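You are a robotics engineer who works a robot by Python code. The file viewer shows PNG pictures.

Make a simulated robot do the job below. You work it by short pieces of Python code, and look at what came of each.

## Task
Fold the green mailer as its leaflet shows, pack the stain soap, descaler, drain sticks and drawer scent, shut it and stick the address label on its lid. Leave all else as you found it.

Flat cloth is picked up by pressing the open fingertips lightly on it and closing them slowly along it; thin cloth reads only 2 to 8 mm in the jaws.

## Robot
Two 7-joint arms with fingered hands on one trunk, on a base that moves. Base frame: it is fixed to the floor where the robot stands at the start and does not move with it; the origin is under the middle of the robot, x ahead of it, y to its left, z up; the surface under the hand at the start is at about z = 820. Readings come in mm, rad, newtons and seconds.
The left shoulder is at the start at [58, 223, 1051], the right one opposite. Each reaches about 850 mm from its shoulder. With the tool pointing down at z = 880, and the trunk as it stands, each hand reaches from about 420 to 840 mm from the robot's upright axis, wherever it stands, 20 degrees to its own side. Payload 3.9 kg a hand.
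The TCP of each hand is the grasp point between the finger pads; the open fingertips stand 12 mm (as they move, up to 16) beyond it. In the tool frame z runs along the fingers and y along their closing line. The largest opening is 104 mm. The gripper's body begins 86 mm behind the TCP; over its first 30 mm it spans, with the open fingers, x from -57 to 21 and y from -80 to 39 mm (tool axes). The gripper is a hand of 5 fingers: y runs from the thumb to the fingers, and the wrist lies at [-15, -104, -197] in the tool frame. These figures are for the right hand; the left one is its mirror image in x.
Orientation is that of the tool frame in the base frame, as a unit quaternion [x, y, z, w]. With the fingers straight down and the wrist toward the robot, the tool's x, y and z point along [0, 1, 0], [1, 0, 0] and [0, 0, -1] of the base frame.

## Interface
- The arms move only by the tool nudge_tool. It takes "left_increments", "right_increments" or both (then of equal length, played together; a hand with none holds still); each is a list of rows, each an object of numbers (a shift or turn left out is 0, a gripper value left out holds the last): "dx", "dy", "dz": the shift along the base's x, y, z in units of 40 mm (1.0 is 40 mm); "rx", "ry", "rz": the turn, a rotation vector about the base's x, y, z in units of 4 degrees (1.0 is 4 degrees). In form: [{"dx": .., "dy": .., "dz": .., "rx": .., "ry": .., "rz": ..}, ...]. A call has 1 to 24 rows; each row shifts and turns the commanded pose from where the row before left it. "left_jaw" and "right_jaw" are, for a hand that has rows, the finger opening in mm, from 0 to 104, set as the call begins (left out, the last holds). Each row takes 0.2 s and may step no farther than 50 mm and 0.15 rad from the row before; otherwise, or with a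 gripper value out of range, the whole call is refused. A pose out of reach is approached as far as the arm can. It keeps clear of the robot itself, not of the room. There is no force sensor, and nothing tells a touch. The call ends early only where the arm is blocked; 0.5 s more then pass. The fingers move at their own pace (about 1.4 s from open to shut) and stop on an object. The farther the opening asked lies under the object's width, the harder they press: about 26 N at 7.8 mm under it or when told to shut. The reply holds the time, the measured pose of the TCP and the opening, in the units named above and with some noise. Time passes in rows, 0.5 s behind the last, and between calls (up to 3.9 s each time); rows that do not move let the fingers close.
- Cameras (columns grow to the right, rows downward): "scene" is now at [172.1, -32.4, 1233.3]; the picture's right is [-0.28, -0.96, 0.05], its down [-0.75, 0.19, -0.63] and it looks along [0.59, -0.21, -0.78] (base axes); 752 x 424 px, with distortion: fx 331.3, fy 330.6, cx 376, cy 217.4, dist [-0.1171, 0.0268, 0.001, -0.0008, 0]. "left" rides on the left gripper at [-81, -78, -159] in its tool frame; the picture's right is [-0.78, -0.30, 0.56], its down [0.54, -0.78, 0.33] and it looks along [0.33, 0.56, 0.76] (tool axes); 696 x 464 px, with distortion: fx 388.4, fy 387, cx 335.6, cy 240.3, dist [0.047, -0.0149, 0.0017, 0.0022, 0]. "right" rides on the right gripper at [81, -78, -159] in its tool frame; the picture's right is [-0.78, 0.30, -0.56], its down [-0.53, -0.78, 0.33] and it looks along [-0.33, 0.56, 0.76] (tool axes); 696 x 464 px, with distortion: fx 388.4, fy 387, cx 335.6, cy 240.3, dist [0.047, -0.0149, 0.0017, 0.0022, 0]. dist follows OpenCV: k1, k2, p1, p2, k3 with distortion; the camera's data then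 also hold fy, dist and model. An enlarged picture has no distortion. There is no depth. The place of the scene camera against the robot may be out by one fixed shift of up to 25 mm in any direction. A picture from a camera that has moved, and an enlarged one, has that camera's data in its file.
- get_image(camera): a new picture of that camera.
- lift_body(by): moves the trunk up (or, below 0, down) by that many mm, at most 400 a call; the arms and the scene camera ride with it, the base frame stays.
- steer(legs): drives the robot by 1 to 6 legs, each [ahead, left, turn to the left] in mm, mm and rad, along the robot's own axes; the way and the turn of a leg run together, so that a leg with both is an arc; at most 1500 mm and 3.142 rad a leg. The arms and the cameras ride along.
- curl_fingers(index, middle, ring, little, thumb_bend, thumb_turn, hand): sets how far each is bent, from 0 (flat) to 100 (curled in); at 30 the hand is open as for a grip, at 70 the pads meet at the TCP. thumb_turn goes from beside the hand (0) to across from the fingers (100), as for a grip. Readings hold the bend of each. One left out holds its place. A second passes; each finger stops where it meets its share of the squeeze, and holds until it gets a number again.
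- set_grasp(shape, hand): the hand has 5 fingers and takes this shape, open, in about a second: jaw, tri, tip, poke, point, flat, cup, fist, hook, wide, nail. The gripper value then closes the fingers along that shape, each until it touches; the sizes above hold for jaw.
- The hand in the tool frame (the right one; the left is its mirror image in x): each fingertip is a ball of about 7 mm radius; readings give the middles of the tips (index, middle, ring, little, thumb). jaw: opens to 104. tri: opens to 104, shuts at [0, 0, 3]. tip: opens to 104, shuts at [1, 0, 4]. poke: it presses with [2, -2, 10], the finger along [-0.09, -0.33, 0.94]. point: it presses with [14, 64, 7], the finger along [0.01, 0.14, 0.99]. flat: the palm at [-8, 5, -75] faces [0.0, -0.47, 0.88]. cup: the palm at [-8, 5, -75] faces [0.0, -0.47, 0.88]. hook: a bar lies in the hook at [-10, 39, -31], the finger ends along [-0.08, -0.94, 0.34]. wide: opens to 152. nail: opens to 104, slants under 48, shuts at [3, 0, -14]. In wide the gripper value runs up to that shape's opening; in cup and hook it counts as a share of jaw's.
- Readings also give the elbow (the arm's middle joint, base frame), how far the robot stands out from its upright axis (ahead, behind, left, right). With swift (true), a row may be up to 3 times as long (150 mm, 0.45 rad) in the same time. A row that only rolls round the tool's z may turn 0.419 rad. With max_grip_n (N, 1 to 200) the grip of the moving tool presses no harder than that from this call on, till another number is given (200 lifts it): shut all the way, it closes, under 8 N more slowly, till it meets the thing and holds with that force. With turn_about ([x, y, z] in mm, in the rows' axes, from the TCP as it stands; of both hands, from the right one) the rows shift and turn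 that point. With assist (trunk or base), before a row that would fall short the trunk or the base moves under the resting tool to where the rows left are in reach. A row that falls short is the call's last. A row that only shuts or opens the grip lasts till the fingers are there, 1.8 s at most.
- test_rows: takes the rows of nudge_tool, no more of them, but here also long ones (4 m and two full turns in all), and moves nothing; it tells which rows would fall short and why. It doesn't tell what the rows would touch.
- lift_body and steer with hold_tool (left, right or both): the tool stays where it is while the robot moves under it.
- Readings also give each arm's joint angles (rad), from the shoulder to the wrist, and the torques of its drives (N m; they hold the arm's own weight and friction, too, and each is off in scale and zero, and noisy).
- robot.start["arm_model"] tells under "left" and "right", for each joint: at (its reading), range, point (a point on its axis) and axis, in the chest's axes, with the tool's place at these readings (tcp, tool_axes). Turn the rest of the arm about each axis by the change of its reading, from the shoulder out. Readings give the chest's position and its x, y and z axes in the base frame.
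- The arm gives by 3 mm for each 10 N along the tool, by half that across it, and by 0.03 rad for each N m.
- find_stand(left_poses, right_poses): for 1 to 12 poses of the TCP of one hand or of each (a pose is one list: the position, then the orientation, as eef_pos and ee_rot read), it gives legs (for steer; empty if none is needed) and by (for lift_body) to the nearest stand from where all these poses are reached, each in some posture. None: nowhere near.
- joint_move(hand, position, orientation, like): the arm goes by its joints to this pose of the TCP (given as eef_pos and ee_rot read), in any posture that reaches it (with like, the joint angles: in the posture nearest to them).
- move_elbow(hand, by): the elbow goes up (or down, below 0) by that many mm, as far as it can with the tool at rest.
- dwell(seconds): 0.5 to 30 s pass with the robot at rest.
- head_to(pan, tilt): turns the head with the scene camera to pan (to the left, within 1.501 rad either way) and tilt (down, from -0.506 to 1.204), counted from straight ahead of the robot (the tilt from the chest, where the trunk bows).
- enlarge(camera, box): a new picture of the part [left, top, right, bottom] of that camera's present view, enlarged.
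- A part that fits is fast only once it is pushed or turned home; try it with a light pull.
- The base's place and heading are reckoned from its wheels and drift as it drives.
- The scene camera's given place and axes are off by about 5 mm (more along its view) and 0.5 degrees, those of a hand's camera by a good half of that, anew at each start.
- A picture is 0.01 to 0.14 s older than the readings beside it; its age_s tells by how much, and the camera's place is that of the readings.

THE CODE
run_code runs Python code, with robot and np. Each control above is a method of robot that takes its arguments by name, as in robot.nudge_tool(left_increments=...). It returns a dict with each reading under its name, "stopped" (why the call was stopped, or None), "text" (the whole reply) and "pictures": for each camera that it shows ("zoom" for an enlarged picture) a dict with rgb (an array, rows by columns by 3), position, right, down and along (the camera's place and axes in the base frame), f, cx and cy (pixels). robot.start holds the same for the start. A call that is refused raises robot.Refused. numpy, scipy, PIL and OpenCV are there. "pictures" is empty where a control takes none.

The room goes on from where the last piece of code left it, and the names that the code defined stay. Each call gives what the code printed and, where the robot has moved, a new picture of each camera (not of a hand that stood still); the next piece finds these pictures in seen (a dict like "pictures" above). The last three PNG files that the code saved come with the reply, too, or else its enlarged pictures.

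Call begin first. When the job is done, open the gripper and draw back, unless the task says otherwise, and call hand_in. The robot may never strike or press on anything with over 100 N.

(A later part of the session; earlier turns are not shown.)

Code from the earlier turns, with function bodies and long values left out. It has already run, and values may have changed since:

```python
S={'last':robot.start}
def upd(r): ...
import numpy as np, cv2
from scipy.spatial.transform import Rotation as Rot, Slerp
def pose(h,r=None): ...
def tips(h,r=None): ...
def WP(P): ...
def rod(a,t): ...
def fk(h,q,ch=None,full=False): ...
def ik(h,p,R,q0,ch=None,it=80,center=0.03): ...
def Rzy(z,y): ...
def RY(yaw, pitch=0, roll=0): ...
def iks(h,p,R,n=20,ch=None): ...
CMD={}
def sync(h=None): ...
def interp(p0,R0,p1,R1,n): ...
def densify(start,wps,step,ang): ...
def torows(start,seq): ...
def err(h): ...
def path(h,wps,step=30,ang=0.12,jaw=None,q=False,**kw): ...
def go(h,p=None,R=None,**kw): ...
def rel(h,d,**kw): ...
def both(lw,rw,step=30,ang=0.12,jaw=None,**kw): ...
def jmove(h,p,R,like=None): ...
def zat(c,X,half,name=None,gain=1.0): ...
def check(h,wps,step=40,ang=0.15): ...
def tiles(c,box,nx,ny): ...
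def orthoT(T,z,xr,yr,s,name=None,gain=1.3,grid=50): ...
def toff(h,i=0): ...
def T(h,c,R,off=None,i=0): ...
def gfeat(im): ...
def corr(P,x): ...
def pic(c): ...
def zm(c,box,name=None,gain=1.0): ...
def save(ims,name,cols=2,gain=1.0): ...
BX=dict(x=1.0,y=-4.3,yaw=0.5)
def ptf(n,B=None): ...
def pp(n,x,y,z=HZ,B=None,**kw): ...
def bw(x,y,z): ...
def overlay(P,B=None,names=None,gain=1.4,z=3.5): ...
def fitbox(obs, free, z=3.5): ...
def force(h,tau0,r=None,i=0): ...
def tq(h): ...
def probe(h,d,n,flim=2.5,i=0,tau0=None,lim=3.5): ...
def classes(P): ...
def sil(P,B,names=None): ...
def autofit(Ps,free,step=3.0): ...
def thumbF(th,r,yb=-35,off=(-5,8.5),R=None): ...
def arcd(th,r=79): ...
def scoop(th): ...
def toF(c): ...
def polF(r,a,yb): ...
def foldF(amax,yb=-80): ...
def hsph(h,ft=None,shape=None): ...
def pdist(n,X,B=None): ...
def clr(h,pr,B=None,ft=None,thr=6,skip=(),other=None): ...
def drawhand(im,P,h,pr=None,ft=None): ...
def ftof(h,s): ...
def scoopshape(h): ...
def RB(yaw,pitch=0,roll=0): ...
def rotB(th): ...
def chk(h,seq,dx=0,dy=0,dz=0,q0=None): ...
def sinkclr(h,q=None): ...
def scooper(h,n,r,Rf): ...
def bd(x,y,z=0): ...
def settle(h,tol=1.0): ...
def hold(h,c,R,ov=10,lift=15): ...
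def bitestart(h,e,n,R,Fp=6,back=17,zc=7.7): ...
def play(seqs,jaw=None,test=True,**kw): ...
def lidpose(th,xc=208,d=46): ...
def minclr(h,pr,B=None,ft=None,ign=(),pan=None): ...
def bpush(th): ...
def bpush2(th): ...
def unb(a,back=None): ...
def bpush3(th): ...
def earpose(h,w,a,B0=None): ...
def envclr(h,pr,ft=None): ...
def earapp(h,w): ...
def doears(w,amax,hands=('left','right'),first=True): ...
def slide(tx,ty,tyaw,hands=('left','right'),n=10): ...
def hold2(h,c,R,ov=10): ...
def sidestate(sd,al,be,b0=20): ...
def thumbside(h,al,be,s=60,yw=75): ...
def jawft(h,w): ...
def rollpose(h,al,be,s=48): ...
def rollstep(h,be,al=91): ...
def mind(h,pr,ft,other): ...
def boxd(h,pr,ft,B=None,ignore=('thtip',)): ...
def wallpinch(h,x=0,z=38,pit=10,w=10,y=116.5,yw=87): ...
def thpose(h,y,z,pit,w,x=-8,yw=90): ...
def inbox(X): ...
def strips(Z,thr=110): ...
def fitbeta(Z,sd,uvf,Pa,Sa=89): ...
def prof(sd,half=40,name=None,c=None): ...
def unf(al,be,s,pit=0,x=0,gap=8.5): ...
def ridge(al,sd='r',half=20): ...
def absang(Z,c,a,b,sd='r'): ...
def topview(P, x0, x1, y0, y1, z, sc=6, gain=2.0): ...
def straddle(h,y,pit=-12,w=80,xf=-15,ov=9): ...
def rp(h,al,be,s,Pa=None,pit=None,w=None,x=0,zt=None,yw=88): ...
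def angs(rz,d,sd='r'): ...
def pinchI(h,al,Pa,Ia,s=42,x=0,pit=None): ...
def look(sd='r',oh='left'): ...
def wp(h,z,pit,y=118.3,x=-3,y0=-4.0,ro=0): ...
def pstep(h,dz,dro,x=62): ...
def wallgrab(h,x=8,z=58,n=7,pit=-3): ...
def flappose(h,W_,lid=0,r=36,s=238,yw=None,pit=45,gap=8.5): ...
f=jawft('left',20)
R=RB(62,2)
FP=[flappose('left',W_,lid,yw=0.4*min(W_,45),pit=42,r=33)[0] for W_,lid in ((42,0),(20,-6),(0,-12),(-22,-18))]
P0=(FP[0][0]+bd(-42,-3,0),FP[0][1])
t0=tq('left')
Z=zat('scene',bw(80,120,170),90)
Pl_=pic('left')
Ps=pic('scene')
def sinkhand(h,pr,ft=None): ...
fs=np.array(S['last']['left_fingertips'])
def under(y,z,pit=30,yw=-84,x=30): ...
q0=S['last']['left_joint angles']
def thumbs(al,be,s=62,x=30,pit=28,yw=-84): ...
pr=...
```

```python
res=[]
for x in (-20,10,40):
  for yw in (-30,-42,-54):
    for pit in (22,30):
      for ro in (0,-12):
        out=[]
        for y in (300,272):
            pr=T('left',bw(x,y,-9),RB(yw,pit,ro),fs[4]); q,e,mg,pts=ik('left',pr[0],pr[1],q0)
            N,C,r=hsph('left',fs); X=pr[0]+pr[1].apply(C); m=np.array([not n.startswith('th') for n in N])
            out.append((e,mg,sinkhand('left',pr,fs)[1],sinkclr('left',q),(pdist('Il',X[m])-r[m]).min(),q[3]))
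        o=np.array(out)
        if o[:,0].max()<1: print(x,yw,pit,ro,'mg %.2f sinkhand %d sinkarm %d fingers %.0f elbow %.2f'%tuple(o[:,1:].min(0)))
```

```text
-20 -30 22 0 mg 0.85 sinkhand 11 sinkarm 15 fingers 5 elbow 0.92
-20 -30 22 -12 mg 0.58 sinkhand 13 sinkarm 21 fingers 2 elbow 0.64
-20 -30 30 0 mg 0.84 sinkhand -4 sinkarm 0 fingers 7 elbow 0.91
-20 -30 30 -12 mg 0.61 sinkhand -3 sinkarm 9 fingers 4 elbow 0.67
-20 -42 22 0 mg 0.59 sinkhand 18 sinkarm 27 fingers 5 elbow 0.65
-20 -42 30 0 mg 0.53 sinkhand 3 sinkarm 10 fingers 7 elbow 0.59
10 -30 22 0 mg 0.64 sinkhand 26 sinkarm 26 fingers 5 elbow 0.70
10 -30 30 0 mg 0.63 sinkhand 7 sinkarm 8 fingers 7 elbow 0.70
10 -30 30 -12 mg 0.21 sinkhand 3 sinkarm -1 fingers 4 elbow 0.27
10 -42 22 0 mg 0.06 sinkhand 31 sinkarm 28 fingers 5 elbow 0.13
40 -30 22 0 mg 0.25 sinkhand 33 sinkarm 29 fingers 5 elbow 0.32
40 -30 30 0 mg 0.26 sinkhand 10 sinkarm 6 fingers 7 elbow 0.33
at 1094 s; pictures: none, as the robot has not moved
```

```python
for x in (-15,10):
  for yw in (-35,-45,-55):
    for pit in (10,15):
        out=[]
        for y in (303,281):
            pr=T('left',bw(x,y,-5),RB(yw,pit,0),fs[4]); q,e,mg,pts=ik('left',pr[0],pr[1],q0)
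            N,C,r=hsph('left',fs); X=pr[0]+pr[1].apply(C); m=np.array([not n.startswith('th') for n in N])
            out.append((e,mg,sinkhand('left',pr,fs)[1],sinkclr('left',q),(pdist('Il',X[m])-r[m]).min(),q[3]))
        o=np.array(out)
        if o[:,0].max()<1: print(x,yw,pit,'mg %.2f sinkhand %d sinkarm %d fingers %.0f elbow %.2f'%tuple(o[:,1:].min(0)))
for al,be,yw,pit in ((3,15,-48,15),(10,24,-50,17),(22,30,-54,18),(40,35,-60,18),(60,40,-66,18),(78,45,-72,18),(88,50,-75,15)):
    pr,B=thumbs(al,be,x=-12,yw=yw,pit=pit); q,e,mg,pts=ik('left',pr[0],pr[1],q0); print(al,be,clr('left',pr,B,ft=fs,thr=6,other=pose('right')),sinkhand('left',pr,fs),round(e,1),round(mg,2),sinkclr('left',q))
```

```text
-15 -35 10 mg 0.70 sinkhand 41 sinkarm 56 fingers 3 elbow 0.76
-15 -35 15 mg 0.71 sinkhand 32 sinkarm 43 fingers 6 elbow 0.78
-15 -45 10 mg 0.48 sinkhand 43 sinkarm 57 fingers 3 elbow 0.54
-15 -45 15 mg 0.47 sinkhand 38 sinkarm 46 fingers 6 elbow 0.53
10 -35 10 mg 0.45 sinkhand 56 sinkarm 58 fingers 3 elbow 0.51
10 -35 15 mg 0.48 sinkhand 48 sinkarm 47 fingers 6 elbow 0.54
3 15 Il:thtip+0,th+1,f2+5 ('th', 45) 0.0 0.67 68
10 24 Il:thtip+1,f2+2,th+5 ('th', 51) 0.0 0.67 74
22 30 Il:thtip+0,f2+1,f1+5 ('thip', 60) 0.0 0.63 85
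40 35 Il:thtip+0,f1+2,f2+3 ('thip', 96) 0.0 0.58 100
60 40 Il:thtip+1,f1+3 ('thip', 142) 0.0 0.57 109
78 45 Il:thtip+1 ('thip', 183) 0.0 0.57 110
88 50 Il:thtip+1 ('thip', 206) 0.0 0.59 116
at 1094 s; pictures: none, as the robot has not moved
```

```python
U=lambda y,z,pit=13:T('left',bw(-10,y,z),RB(-43,pit),fs[4])
check('left',[U(305,70),U(305,-5),U(278,-5)])
path('left',[U(305,70)]); path('left',[U(305,25)],step=12); settle('left'); print(sinkclr('left'),sinkhand('left',pose('left')))
t0=tq('left'); path('left',[U(305,-5)],step=6); print(force('left',t0,i=4).round(1),inbox(tips('left'))[4],sinkclr('left'),sinkhand('left',pose('left')))
z1=zat('scene',bw(-10,285,10),50); t0=tq('left')
for y,z in ((292,-5),(284,-5),(277,-4),(273,2)):
    path('left',[U(y,z)],step=4,q=True); print(force('left',t0,i=4).round(1),inbox(tips('left'))[4])
z2=zat('scene',bw(-10,285,10),50); z3=zat('left',bw(-10,275,5),120)
save([z1,z2,z3],'a.png',gain=2)
```

```text
ok margin 0.46 lowest elbow 186 q [ 1.03  0.54 -0.67  0.71  1.65 -1.15 -1.26]
left at [83.6, 327.5, 62.6] err ([-1.6, -3.2, -0.5], 0.2) w 24.6 elb [-298.0, 370.0, 234.0]
left at [84.6, 329.4, 17.9] err ([-0.6, -1.3, -0.2], 0.2) w 24.6 elb [-292.0, 357.0, 220.0]
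left rebased [-0.1 -2.6  0.1] 0.2
80 ('th', 49)
left at [84.0, 330.5, -11.3] err ([-1.2, -0.1, 0.6], 0.2) w 24.6 elb [-287.0, 345.0, 214.0]
[ 1.  -0.7 -0.8] [-11.2 304.8  -4.5] 51 ('wrist', 44)
[-0.2 -0.   0.8] [ -9.4 292.9  -4.6]
[-0.   0.3 -0.6] [-11.6 286.   -6.1]
[-0.5 -0.2 -0.4] [-10.4 281.4  -4.6]
[ 0.4  0.7 -0.8] [ -9.8 277.    0.6]
at 1104 s; pictures: scene, left, a.png
```

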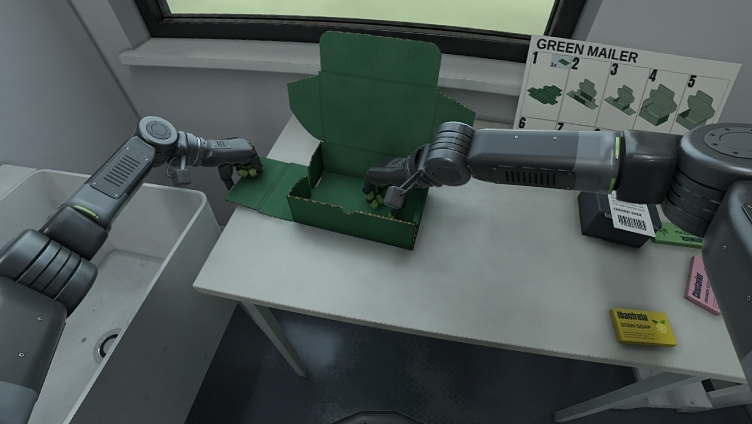

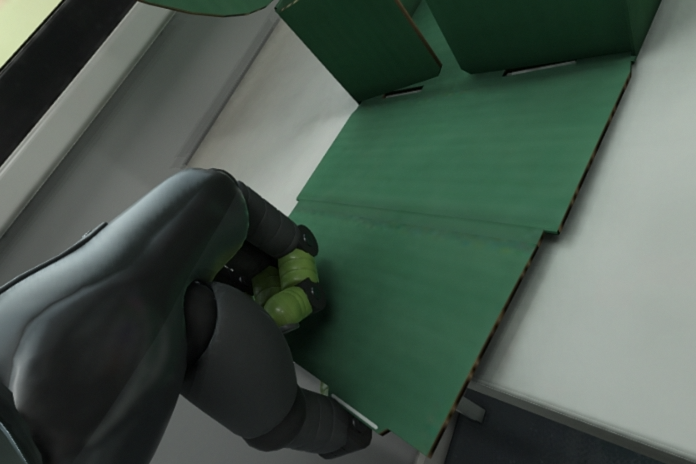

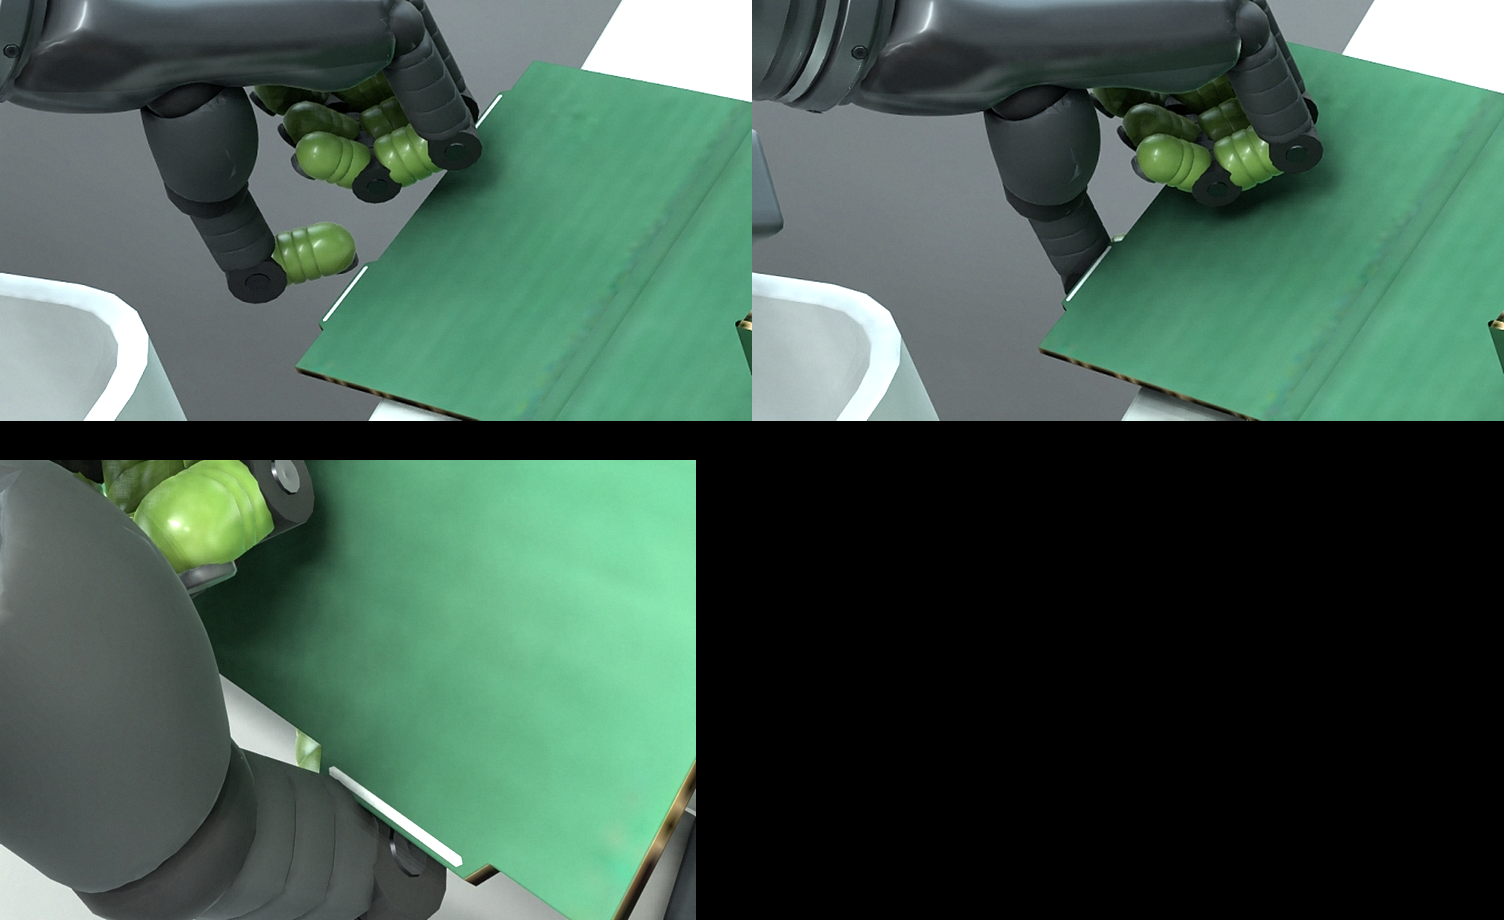

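```python
for al,be,yw,pit,s in ((3,10,-46,15,68),(10,20,-50,17,66),(22,28,-55,19,64),(40,34,-61,20,62)):
    pr,B=thumbs(al,be,s=s,x=-10,yw=yw,pit=pit); path('left',[pr],step=7,q=True); print(al,force('left',t0,i=4).round(1),err('left'))
Ps=pic('scene'); Z=zat('scene',bw(-30,190,70),75)
save([overlay(Z,B,['Sl','Pl','Il'],gain=2),pic('left')],'a.png')
```

```text
3 [-0.1  0.3 -0.9] ([0.3, 1.7, 1.3], 0.3)
10 [-0.2  0.3 -1.2] ([0.0, 1.5, 0.8], 0.6)
22 [-0.2  0.7 -1.8] ([1.2, 1.3, -0.4], 0.4)
40 [-0.8  1.6 -1.6] ([-1.1, 2.1, -0.0], 0.3)
at 1110 s; pictures: scene, left, a.png
```

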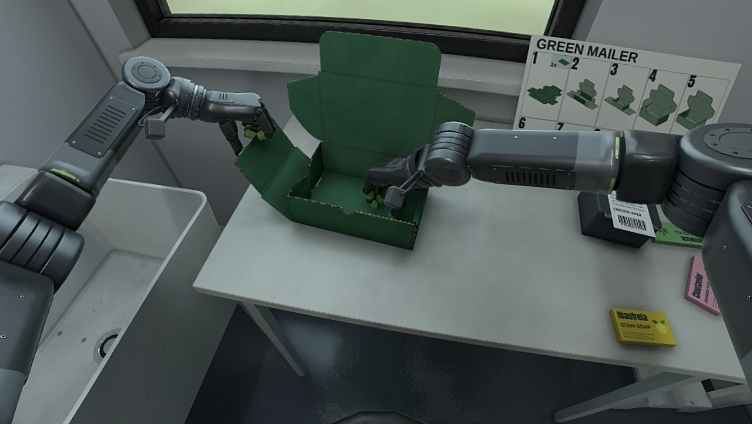

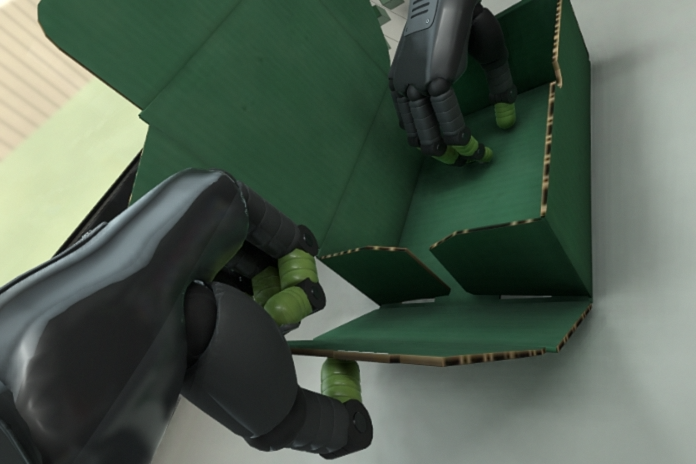

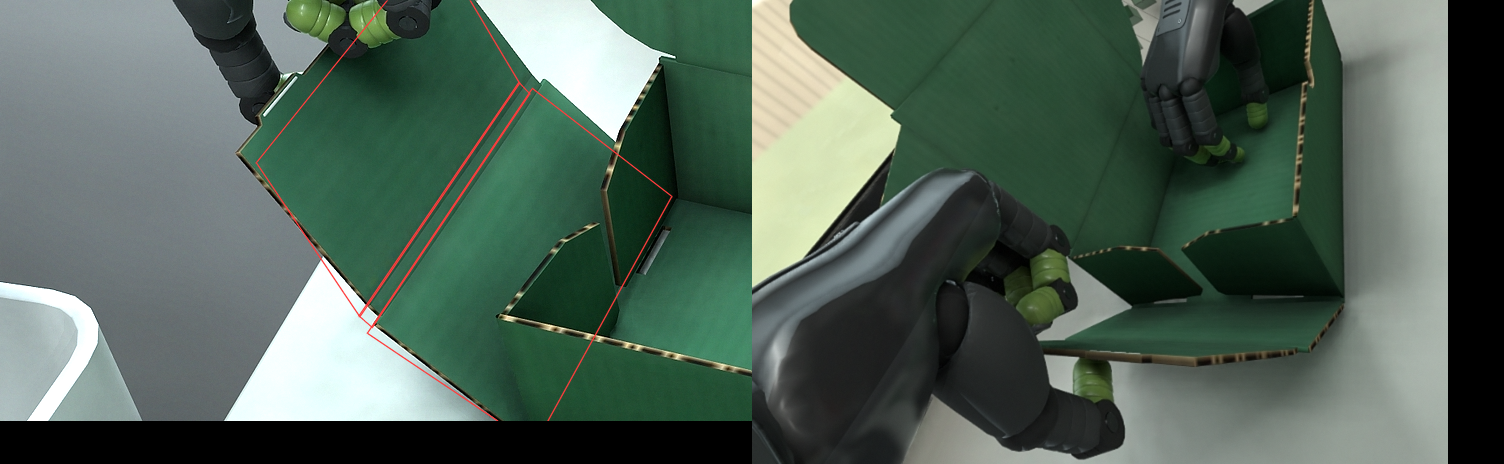

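```python
for al,be,yw,pit,s in ((58,34,-66,20,61),(75,36,-70,20,60),(88,40,-73,18,60)):
    pr,B=thumbs(al,be,s=s,x=-10,yw=yw,pit=pit); print(clr('left',pr,B,ft=fs,thr=5,other=pose('right'))); path('left',[pr],step=7,q=True); print(al,force('left',t0,i=4).round(1),err('left'))
Z=zat('scene',bw(-30,150,90),75); o1=overlay(Z,B,['Sl','Pl','Il'],gain=2)
for al,be,yw,pit,s in ((70,32,-70,20,60),(50,22,-64,20,62),(40,12,-60,18,68)):
    pr,B=thumbs(al,be,s=s,x=-10,yw=yw,pit=pit); path('left',[pr],step=10,q=True)
rel('left',bd(-5,8,45),step=12)
Z=zat('scene',bw(-30,180,70),75)
save([o1,np.clip(Z['rgb']*2,0,255).astype(np.uint8)],'a.png')
```

```text
Il:thtip+0,f1+2
58 [-1.6  2.  -0.8] ([0.9, 1.9, -0.8], 0.5)
Il:thtip+1,f1+4
75 [-0.9  2.5 -0.4] ([-0.3, 0.1, 0.8], 0.1)
Il:thtip+1
88 [-1.9  4.7  0.2] ([-0.4, 2.3, 1.9], 0.4)
left at [66.9, 266.0, 148.3] err ([-1.4, 1.7, 1.6], 0.5) w 24.7 elb [-288.0, 367.0, 263.0]
at 1121 s; pictures: scene, left, a.png
```

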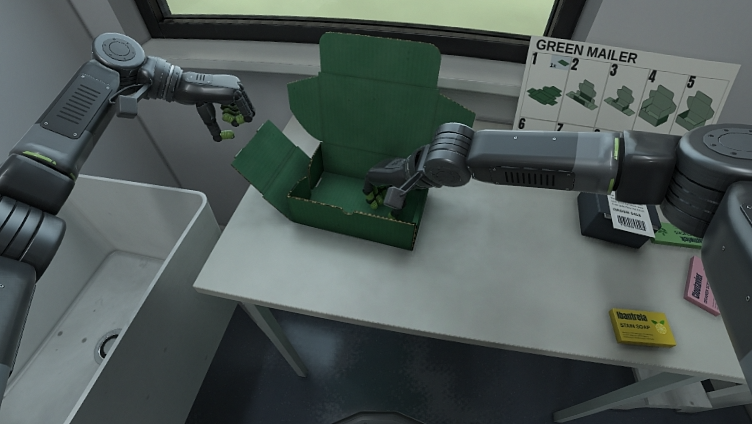

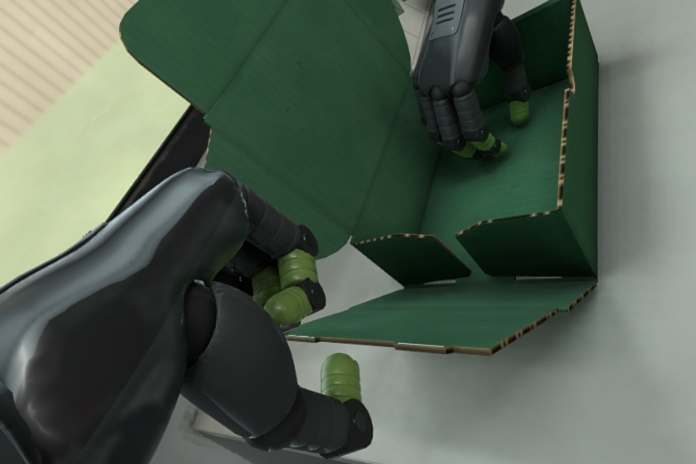

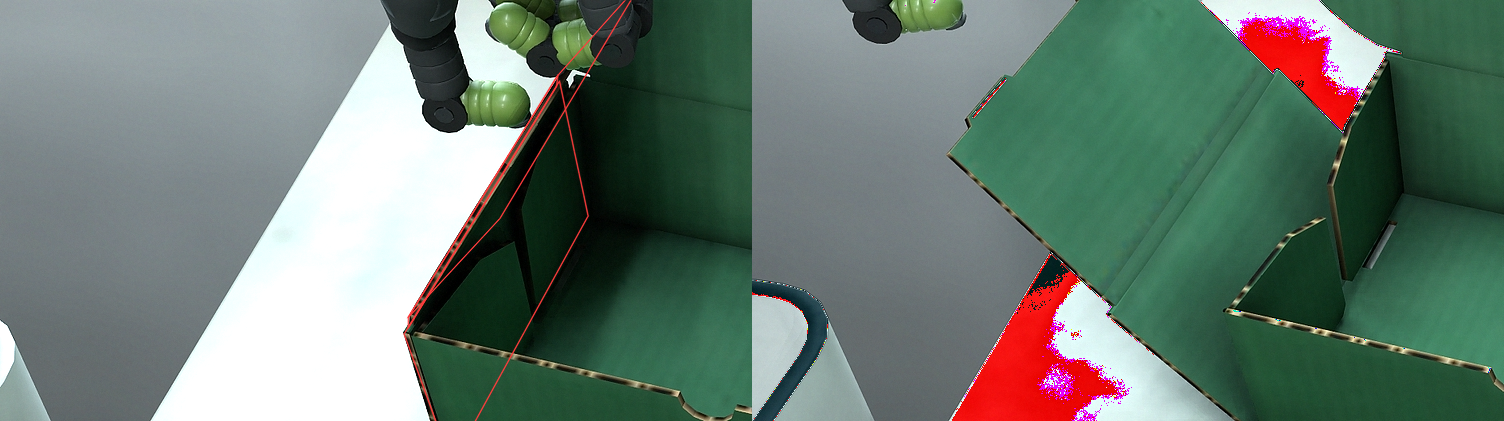

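```python
Ps=pic('scene'); BX.update(Sl=52,Pl=4,Il=4); autofit([Ps],['Sl','Il'],step=2)
keep=dict(BX)
for x,y,yaw in ((10,10,5),(0,0,10),(10,-20,12),(-10,-10,15)):
    BX.update(x=x,y=y,yaw=yaw); out=[]
    for pr in (T('left',bw(0,215,80),RB(-88,30),[0,25,4]),rp('left',90,60,15,pit=35,w=36)[0],wp('left',58,-2),wp('left',20,8,ro=16,x=-12),wp('left',20,8,ro=22,x=-12)):
        q,e,mg,pts=ik('left',pr[0],pr[1],[1.2,0.9,-1.0,1.8,1.7,-1.2,-0.5]); out.append((round(e),round(mg,2),sinkclr('left',q),sinkhand('left',pr,jawft('left',30))[1]))
    print(x,y,yaw,out)
BX.update(keep)
```

```text
fit {'Sl': 50.8, 'Il': -4.2} 1439
10 10 5 [(0, 0.31, 73, 46), (0, 0.47, 36, 91), (0, 0.65, 119, 177), (0, 0.47, 93, 126), (0, 0.38, 105, 125)]
0 0 10 [(0, 0.44, 46, 57), (0, 0.59, 12, 92), (0, 0.71, 114, 189), (0, 0.57, 74, 123), (0, 0.49, 80, 118)]
10 -20 12 [(0, 0.51, 33, 74), (0, 0.65, 8, 98), (0, 0.74, 112, 210), (0, 0.61, 71, 135), (0, 0.53, 78, 130)]
-10 -10 15 [(0, 0.56, 26, 70), (0, 0.7, -6, 96), (0, 0.78, 112, 202), (0, 0.66, 61, 127), (0, 0.59, 63, 118)]
at 1121 s; pictures: none, as the robot has not moved
```

```python
BX.update(Sl=51,Pl=3,Il=3)
go('left',np.array([20,320,170.]),RY(-55,15)); upd(robot.set_grasp(shape='jaw',hand='left')); path('left',[(None,None)]*5,jaw=36,q=True)
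p=CMD['right'][0]; path('right',[(p+[0,0,25],None),(p+[0,0,125],None)],step=20,q=True)
wallgrab('right',n=16)
def dragbox(h,x,y,yaw):
    R0,t0_=ptf('base'); p,R=CMD[h]; l=(p-t0_)@R0; dy=yaw-BX['yaw']; BX.update(x=x,y=y,yaw=yaw)
    path(h,[(bw(*l),Rot.from_euler('z',dy,degrees=True)*R)],step=6,ang=0.04)
dragbox('right',10,5,8)
path('right',[(None,None)]*4,jaw=34,max_grip_n=200,q=True); rel('right',(0,0,65),step=15)
Ps=pic('scene'); autofit([Ps],['x','y','yaw'],step=4); autofit([Ps],['x','y','yaw','Sl'],step=1.5)
save([overlay(Ps)],'a.png')
```

```text
left at [18.8, 322.0, 171.9] err ([-1.2, 2.0, 1.9], 0.2) w 24.7 elb [-348.0, 415.0, 269.0]
right at [46.5, -69.6, 125.6] err ([-0.6, -1.2, -2.4], 0.7) w 32.8 elb [-116.0, -419.0, 340.0]
right rebased [ 0.2 -0.  -1.9] 0.7
right at [45.6, -67.8, 60.9] err ([-1.6, 0.6, -0.1], 0.5) w 3.4 elb [-115.0, -414.0, 312.0]
[[5.2, 9.1, 3.8], [-11.8, 8.0, 3.9], [-27.4, 6.8, 0.8], [-43.1, 4.8, -11.5], [-0.3, -10.8, 2.7]]
right at [32.9, -109.1, 62.3] err ([-1.2, -0.2, 1.3], 0.4) w 3.8 elb [-123.0, -438.0, 304.0]
right at [34.4, -109.2, 126.6] err ([0.3, -0.3, 0.6], 0.4) w 33.6 elb [-123.0, -441.0, 332.0]
fit {'x': 27.5, 'y': 9.1, 'yaw': -0.9} 2625
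fit {'x': 27.7, 'y': 9.2, 'yaw': -0.9, 'Sl': 50.2} 2604
at 1140 s; pictures: scene, right, left, a.png
```

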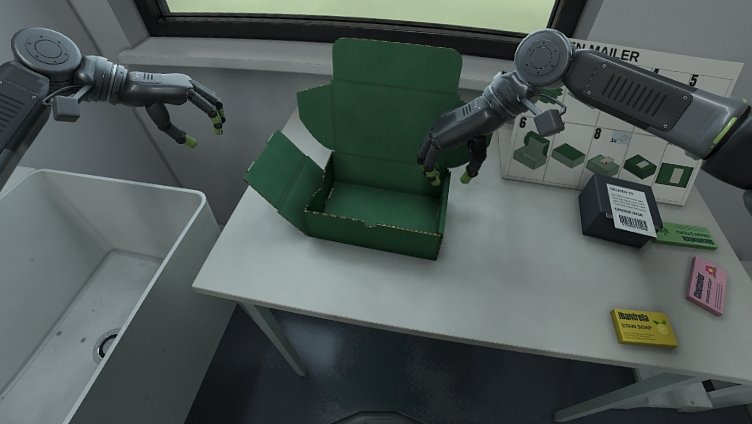

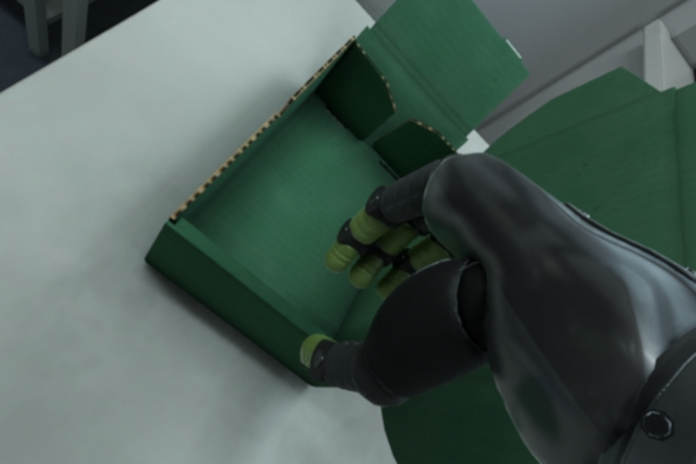

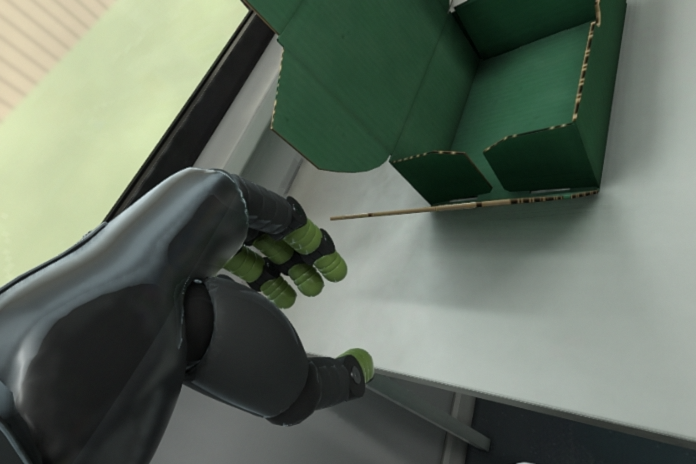

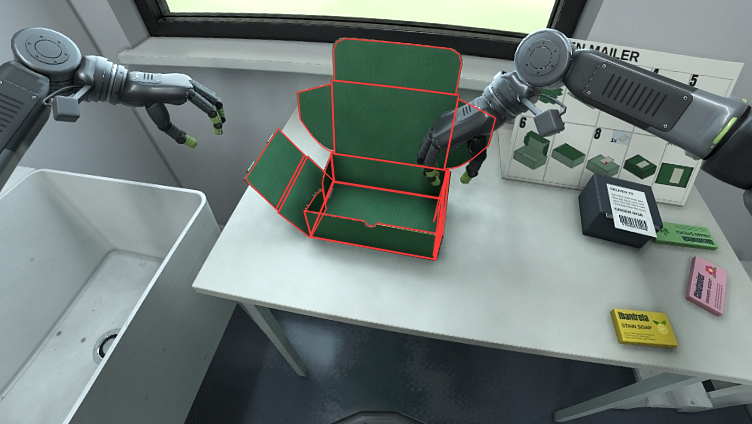

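```python
def frontgrab(h,y,z=55,n=8):
    P_=lambda zz:T(h,bw(-77,y,zz),RB(0,-3),[0,0,3])
    print(clr(h,P_(z),ft=jawft(h,30),thr=5,other=pose('left' if h=='right' else 'right')))
    path(h,[P_(130)],jaw=30); settle(h); path(h,[P_(z)],step=12,q=True)
    path(h,[(None,None)]*3,jaw=10,q=True); r=path(h,[(None,None)]*4,jaw=0,max_grip_n=n); print(r[h+'_fingertips'])
path('right',[(bw(-60,-40,140),RB(40,0))],q=True)
frontgrab('right',62)
p,R=CMD['right']; path('right',[(p+[-30,-6,0],Rot.from_euler('z',8,degrees=True)*R)],step=5,ang=0.04)
path('right',[(None,None)]*4,jaw=30,max_grip_n=200,q=True); rel('right',(0,0,70),step=15); 
go('right',np.array([-10,-60,150.]),RY(35,2))
BX.update(x=5,y=8,yaw=6)
Ps=pic('scene'); autofit([Ps],['x','y','yaw'],step=4); autofit([Ps],['x','y','yaw','Sl'],step=1.5)
save([overlay(Ps)],'a.png')
```

```text
right at [-49.8, 73.2, 133.2] err ([-1.6, 0.8, 0.2], 0.2) w 29.8 elb [-103.0, -238.0, 385.0]
right rebased [-1.7  1.  -0.1] 0.4
right at [-47.1, 70.3, 59.2] err ([1.0, -2.1, 1.2], 0.4) w 5.3 elb [-100.0, -232.0, 345.0]
[[4.7, 8.0, 3.7], [-11.2, 8.1, 2.8], [-29.0, 7.7, 0.1], [-43.4, 5.4, -11.6], [-0.5, -5.5, 1.7]]
right at [-76.8, 64.8, 60.3] err ([1.3, -1.6, 2.3], 0.2) w 5.0 elb [-98.0, -243.0, 351.0]
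right at [-77.3, 65.1, 128.6] err ([0.8, -1.3, 0.6], 0.3) w 28.0 elb [-100.0, -253.0, 383.0]
right at [-10.7, -60.3, 151.7] err ([-0.7, -0.3, 1.7], 0.2) w 28.0 elb [-126.0, -438.0, 389.0]
fit {'x': 4.0, 'y': 10.3, 'yaw': 4.4} 2360
fit {'x': 4.1, 'y': 10.2, 'yaw': 4.3, 'Sl': 50.0} 2358
at 1157 s; pictures: scene, right, a.png
```

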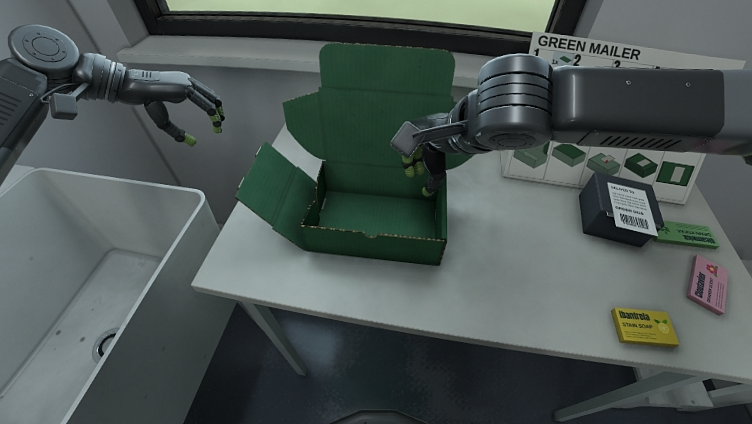

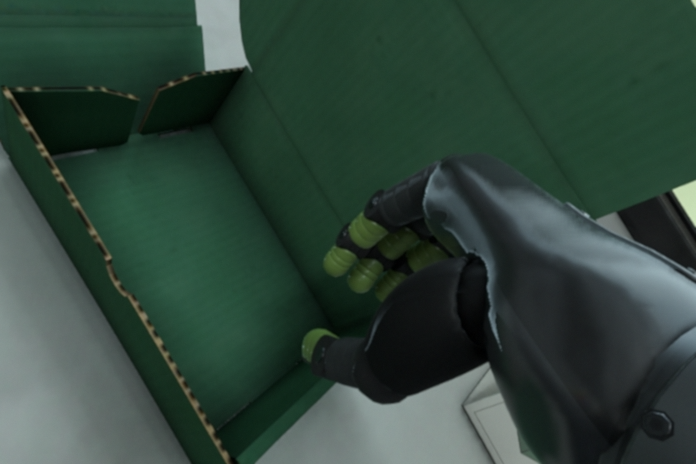

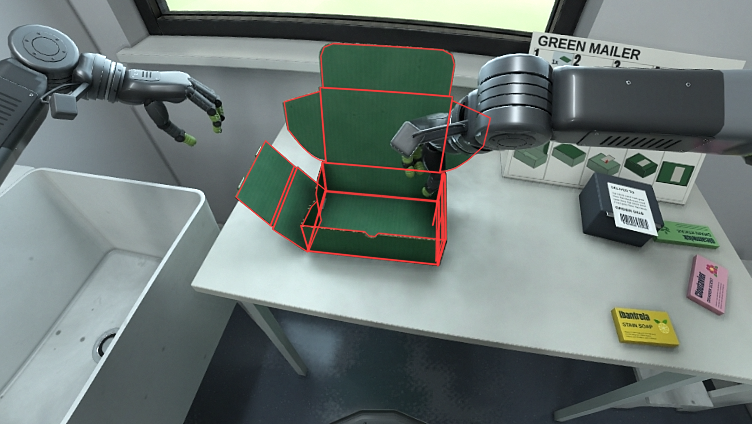

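```python
R=RB(32,2); go('right',bw(0,-38,135),R,q=True)
hold2('right',bw(0,-38,3.5),R,ov=11)
f=jawft('left',36); q0=S['last']['left_joint angles']
L1=[(50,6,58,26),(62,18,55,28),(76,32,48,30),(88,45,40,32),(90,62,28,33),(90,78,24,33)]
LP=[rp('left',al,be,s,pit=pit,w=36,x=-15) for al,be,s,pit in L1]
b=(LP[0][0][0]+bd(0,42,-3),LP[0][0][1]); a=(b[0]+bd(0,8,55),b[1])
for pr,B in [(a,BX),(b,BX)]+[(l[0],l[1]) for l in LP]:
    q,e,mg,pts=ik('left',pr[0],pr[1],q0,center=0.01); q0=q; print(inbox(pr[0]),clr('left',pr,B,ft=f,other=pose('right'),thr=5),sinkhand('left',pr,f),round(e,1),round(mg,2),sinkclr('left',q))
```

```text
right rebased [ 1.8 -0.7  1.4] 0.3
right holds [  4.4 -26.2  15.4] F [-4.3 -4.9 21.6] tips z [12.2 12.1 15.9 28.1 12.2]
[-18.8 289.3 157.1]  ('thtip', 86) 0.0 0.23 132
[-18.8 281.3 102.1]  ('thip', 35) 0.0 0.27 103
[-18.8 239.3 105.1] Il:f3tip-3,f0-2,f2tip-1 ('thip', 61) 0.0 0.35 89
[-18.8 201.6 123.8] Il:f0-9,f1-6,f2-6 ('thip', 101) 0.0 0.4 78
[-18.8 155.9 125.7] Il:f1-2,f0tip-1,f1tip-0 ('wrist', 140) 0.0 0.47 59
[-18.8 122.6 113.4] Il:f0tip-0,f1tip-0,f2tip+4 ('wrist', 124) 0.0 0.51 40
[-18.8 119.   97.9] Il:f1tip-0,f0tip-0,f2tip+4 ('wrist', 106) 0.0 0.52 31
[-18.8 117.3  90. ] Il:f1tip-0,f0tip-0,f2tip+4 ('wrist', 99) 0.0 0.52 28
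at 1162 s; pictures: scene, right
```

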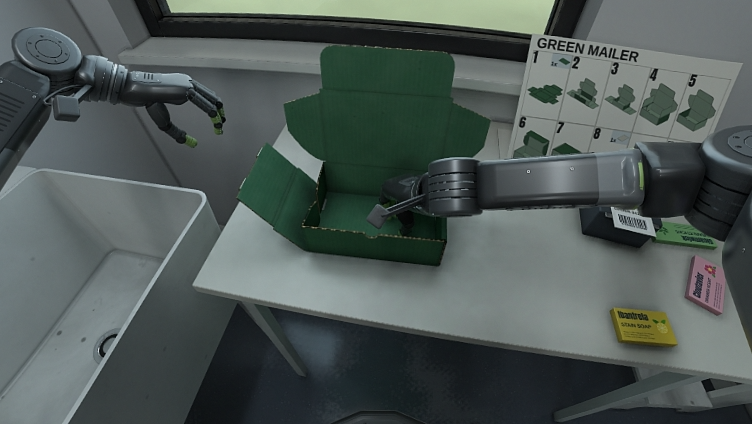

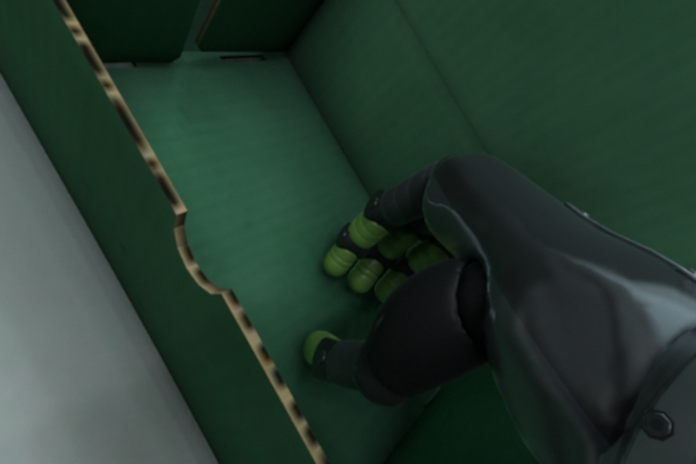

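```python
L1=[(50,6,58,26),(62,18,55,27),(76,32,48,28),(88,45,40,28),(90,62,30,28)]
LP=[rp('left',al,be,s,pit=pit,w=36,x=-15) for al,be,s,pit in L1]
path('left',[a]); print(sinkclr('left')); path('left',[b],step=15); settle('left'); print(sinkclr('left'),sinkhand('left',pose('left'))); t0=tq('left')
for l,a_ in zip(LP,L1):
    path('left',[l[0]],step=7,q=True); c=sinkclr('left'); print(a_,force('left',t0,i=1).round(1),c)
    if c<50: upd(robot.move_elbow(hand='left',by=30)); print(' ->',sinkclr('left'))
Z=zat('scene',bw(-40,120,90),70)
save([overlay(Z,LP[-1][1],['Sl','Pl','Il'],gain=2.0),pic('right')],'a.png')
```

```text
left at [-38.6, 301.0, 158.7] err ([-2.2, 3.7, 1.6], 0.4) w 35.3 elb [-337.0, 401.0, 246.0]
137
left at [-36.9, 291.7, 101.6] err ([-1.2, 2.4, -0.5], 0.2) w 35.3 elb [-335.0, 395.0, 223.0]
left rebased [-1.2  2.2 -0.1] 0.2
114 ('thip', 34)
(50, 6, 58, 26) [-0.5  0.6  0.2] 105
(62, 18, 55, 27) [-0.9  1.6  0.3] 106
(76, 32, 48, 28) [-1.8  1.6  0.6] 94
(88, 45, 40, 28) [-2.7  6.3  2.9] 85
(90, 62, 30, 28) [-2.2  4.9  3.9] 78
at 1174 s; pictures: scene, right, left, a.png
```

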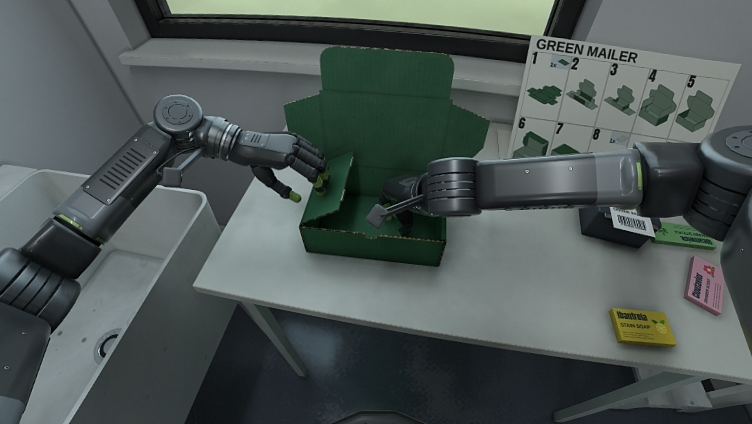

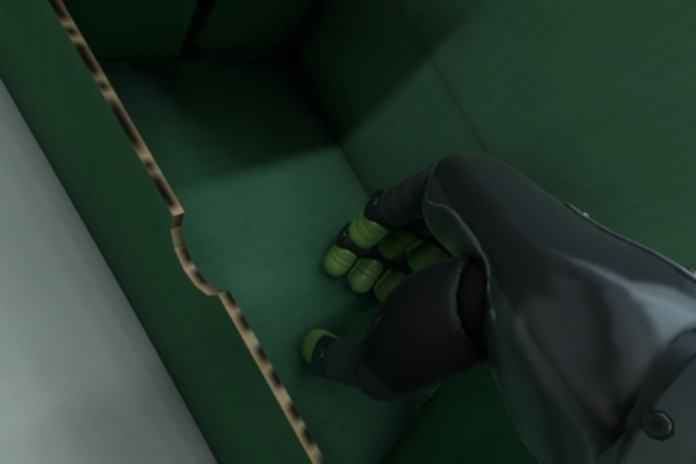

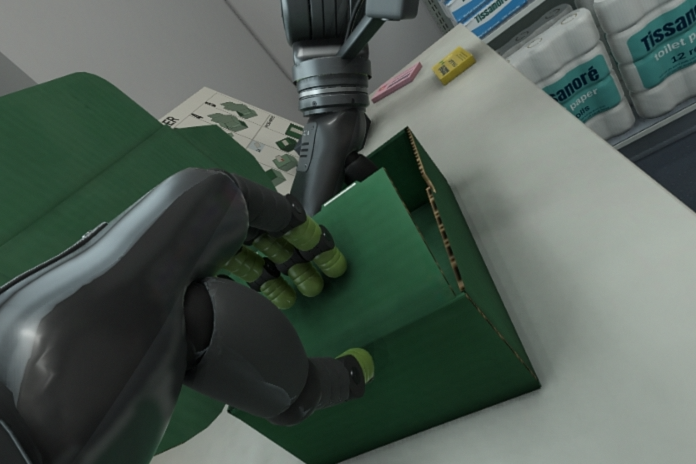

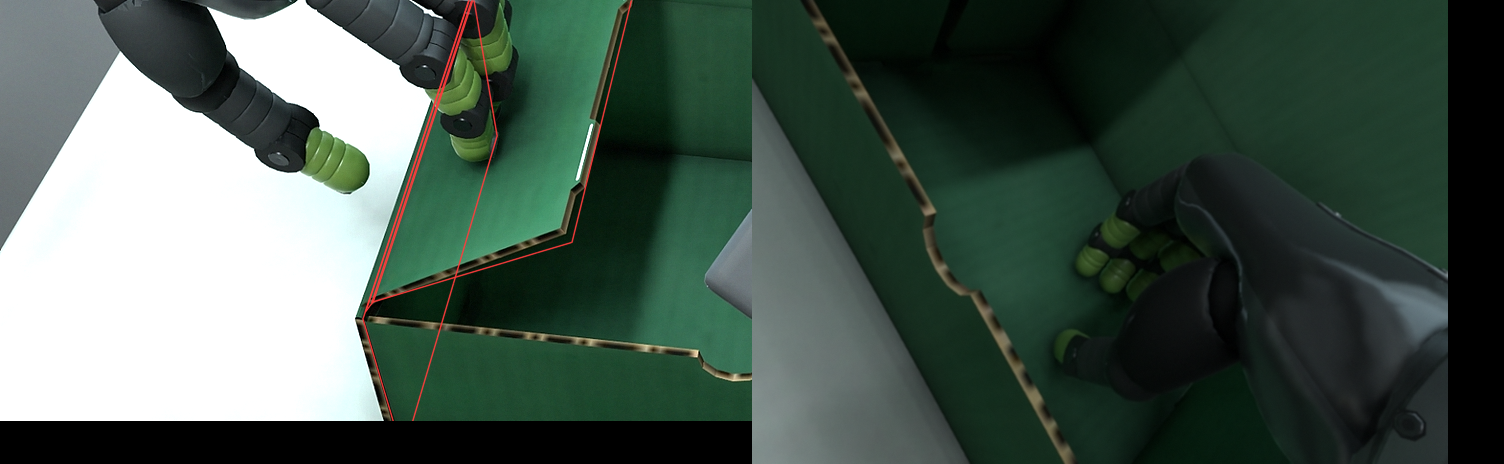

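```python
path('left',[rp('left',90,78,27,pit=28,w=34,x=-15)[0]],step=4,jaw=34,q=True)
for be,s,Pa,zt in ((95,25,50,73),(110,25,55,72),(125,26,60,68),(140,28,63,62),(155,31,66,55),(166,36,66,48)):
    pr,B,w,pit=rp('left',90,be,s,Pa=Pa,zt=zt,x=-15)
    r=path('left',[pr,pr],step=4,ang=0.06,jaw=w,q=True); print(be,round(w,1),round(pit),r['left_grip_width'],force('left',t0,i=1).round(1),inbox(tips('left'))[[0,1,4]].tolist(),sinkclr('left'))
save(look('l','right'),'a.png')
```

```text
95 28.5 26 27.3 [-3.2  8.5  5.5] [[-25.0, 94.7, 94.1], [-6.8, 92.3, 94.4], [-19.6, 127.8, 78.5]] 74
110 27.0 18 28.1 [-2.8  6.3  6. ] [[-24.0, 91.5, 86.6], [-6.8, 90.2, 86.6], [-19.7, 129.0, 74.1]] 87
125 26.0 13 26.3 [-5.   6.6  7.3] [[-22.9, 90.0, 80.2], [-5.2, 87.5, 80.1], [-18.3, 126.8, 71.9]] 94
140 24.0 10 24.6 [-3.9  7.8 10.6] [[-22.4, 91.4, 75.2], [-5.6, 90.4, 74.7], [-18.1, 128.1, 68.0]] 100
155 20.1 8 26.8 [-3.8  5.9 10.4] [[-21.9, 91.4, 66.6], [-5.1, 90.4, 66.1], [-18.0, 127.5, 61.9]] 99
166 16.1 7 23.6 [-3.1  5.2  7.7] [[-22.2, 95.5, 56.1], [-6.3, 94.2, 56.1], [-17.5, 127.1, 54.2]] 98
at 1182 s; pictures: scene, right, left, a.png
```

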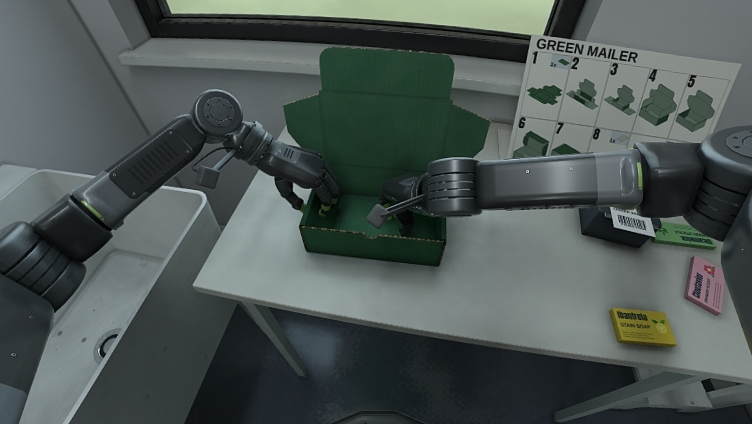

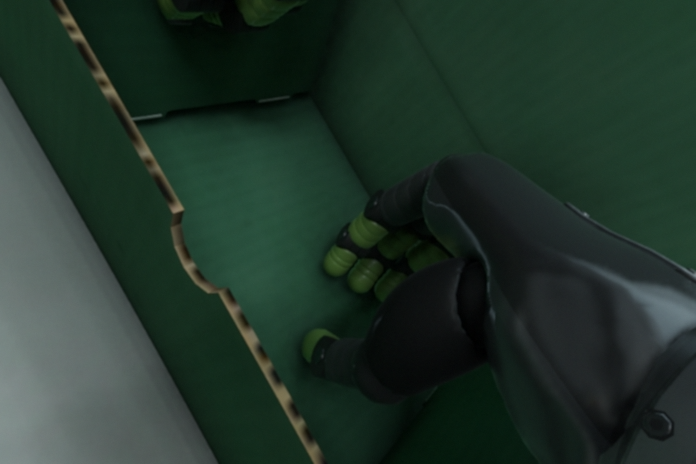

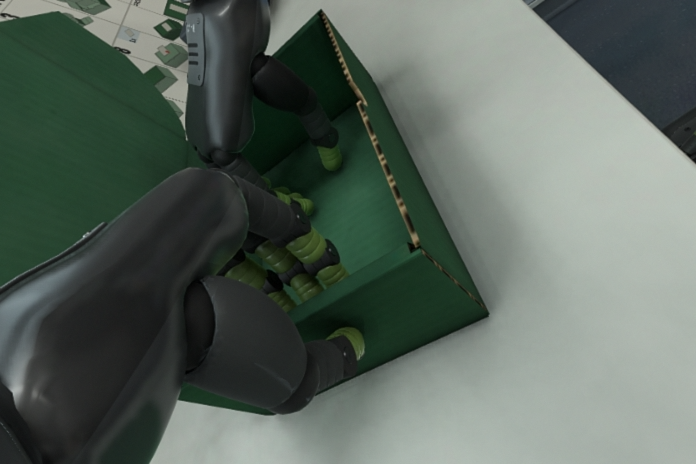

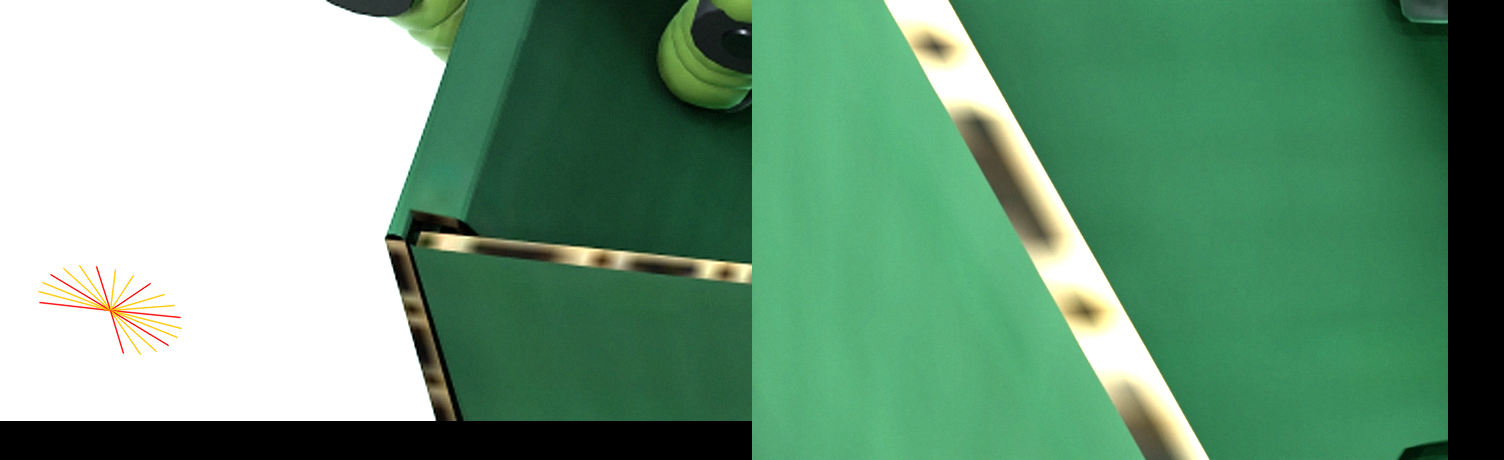

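```python
def look2(): return [ridge(89,'l',half=12)[0],np.clip(zat('right',bw(10,100,8),130)['rgb']*2.8,0,255).astype(np.uint8)]
for be,s in ((152,40),(152,52),(152,60)):
    pr,B,w,pit=rp('left',90,be,s,Pa=92,zt=82-s*0.88-1,x=-15)
    r=path('left',[pr,pr],step=5,ang=0.06,jaw=w,q=True); print(be,round(w,1),round(pit),r['left_grip_width'],force('left',t0,i=1).round(1),inbox(tips('left'))[[0,1,4]].tolist())
ims=look2()
for be,s,Pa,dz in ((159,60,85,3),(165,59,75,4),(171,58,66,5)):
    pr,B,w,pit=rp('left',90,be,s,Pa=Pa,zt=26,x=-15)
    r=path('left',[pr,pr,pr],step=4,ang=0.06,jaw=w,q=True); print(be,round(w,1),round(pit),r['left_grip_width'],force('left',t0,i=1).round(1),inbox(tips('left'))[[0,1,4]].tolist())
ims+=look2(); save(ims,'a.png')
```

```text
152 26.1 6 25.8 [-3.8  6.8  6.2] [[-24.2, 88.6, 52.8], [-7.2, 90.1, 53.4], [-19.4, 129.0, 48.8]]
152 31.7 5 31.4 [-3.9  9.5  7.3] [[-23.3, 85.1, 43.4], [-5.2, 85.9, 43.5], [-17.9, 127.4, 40.0]]
152 35.4 5 35.9 [-3.4  6.4  5.9] [[-22.4, 77.0, 34.5], [-5.5, 77.3, 35.3], [-18.7, 128.3, 30.8]]
159 29.1 5 30.4 [-4.   6.3  5.1] [[-22.8, 86.7, 31.7], [-5.4, 85.8, 32.7], [-19.0, 127.8, 29.6]]
165 22.9 4 23.6 [-2.7  5.8  3.7] [[-24.1, 92.5, 30.2], [-6.8, 90.3, 29.2], [-19.3, 126.6, 27.5]]
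171 16.5 5 21.9 [-4.   0.9  3. ] [[-24.3, 95.9, 30.4], [-7.0, 93.7, 29.5], [-19.5, 128.1, 28.6]]
at 1190 s; pictures: scene, right, left, a.png
```

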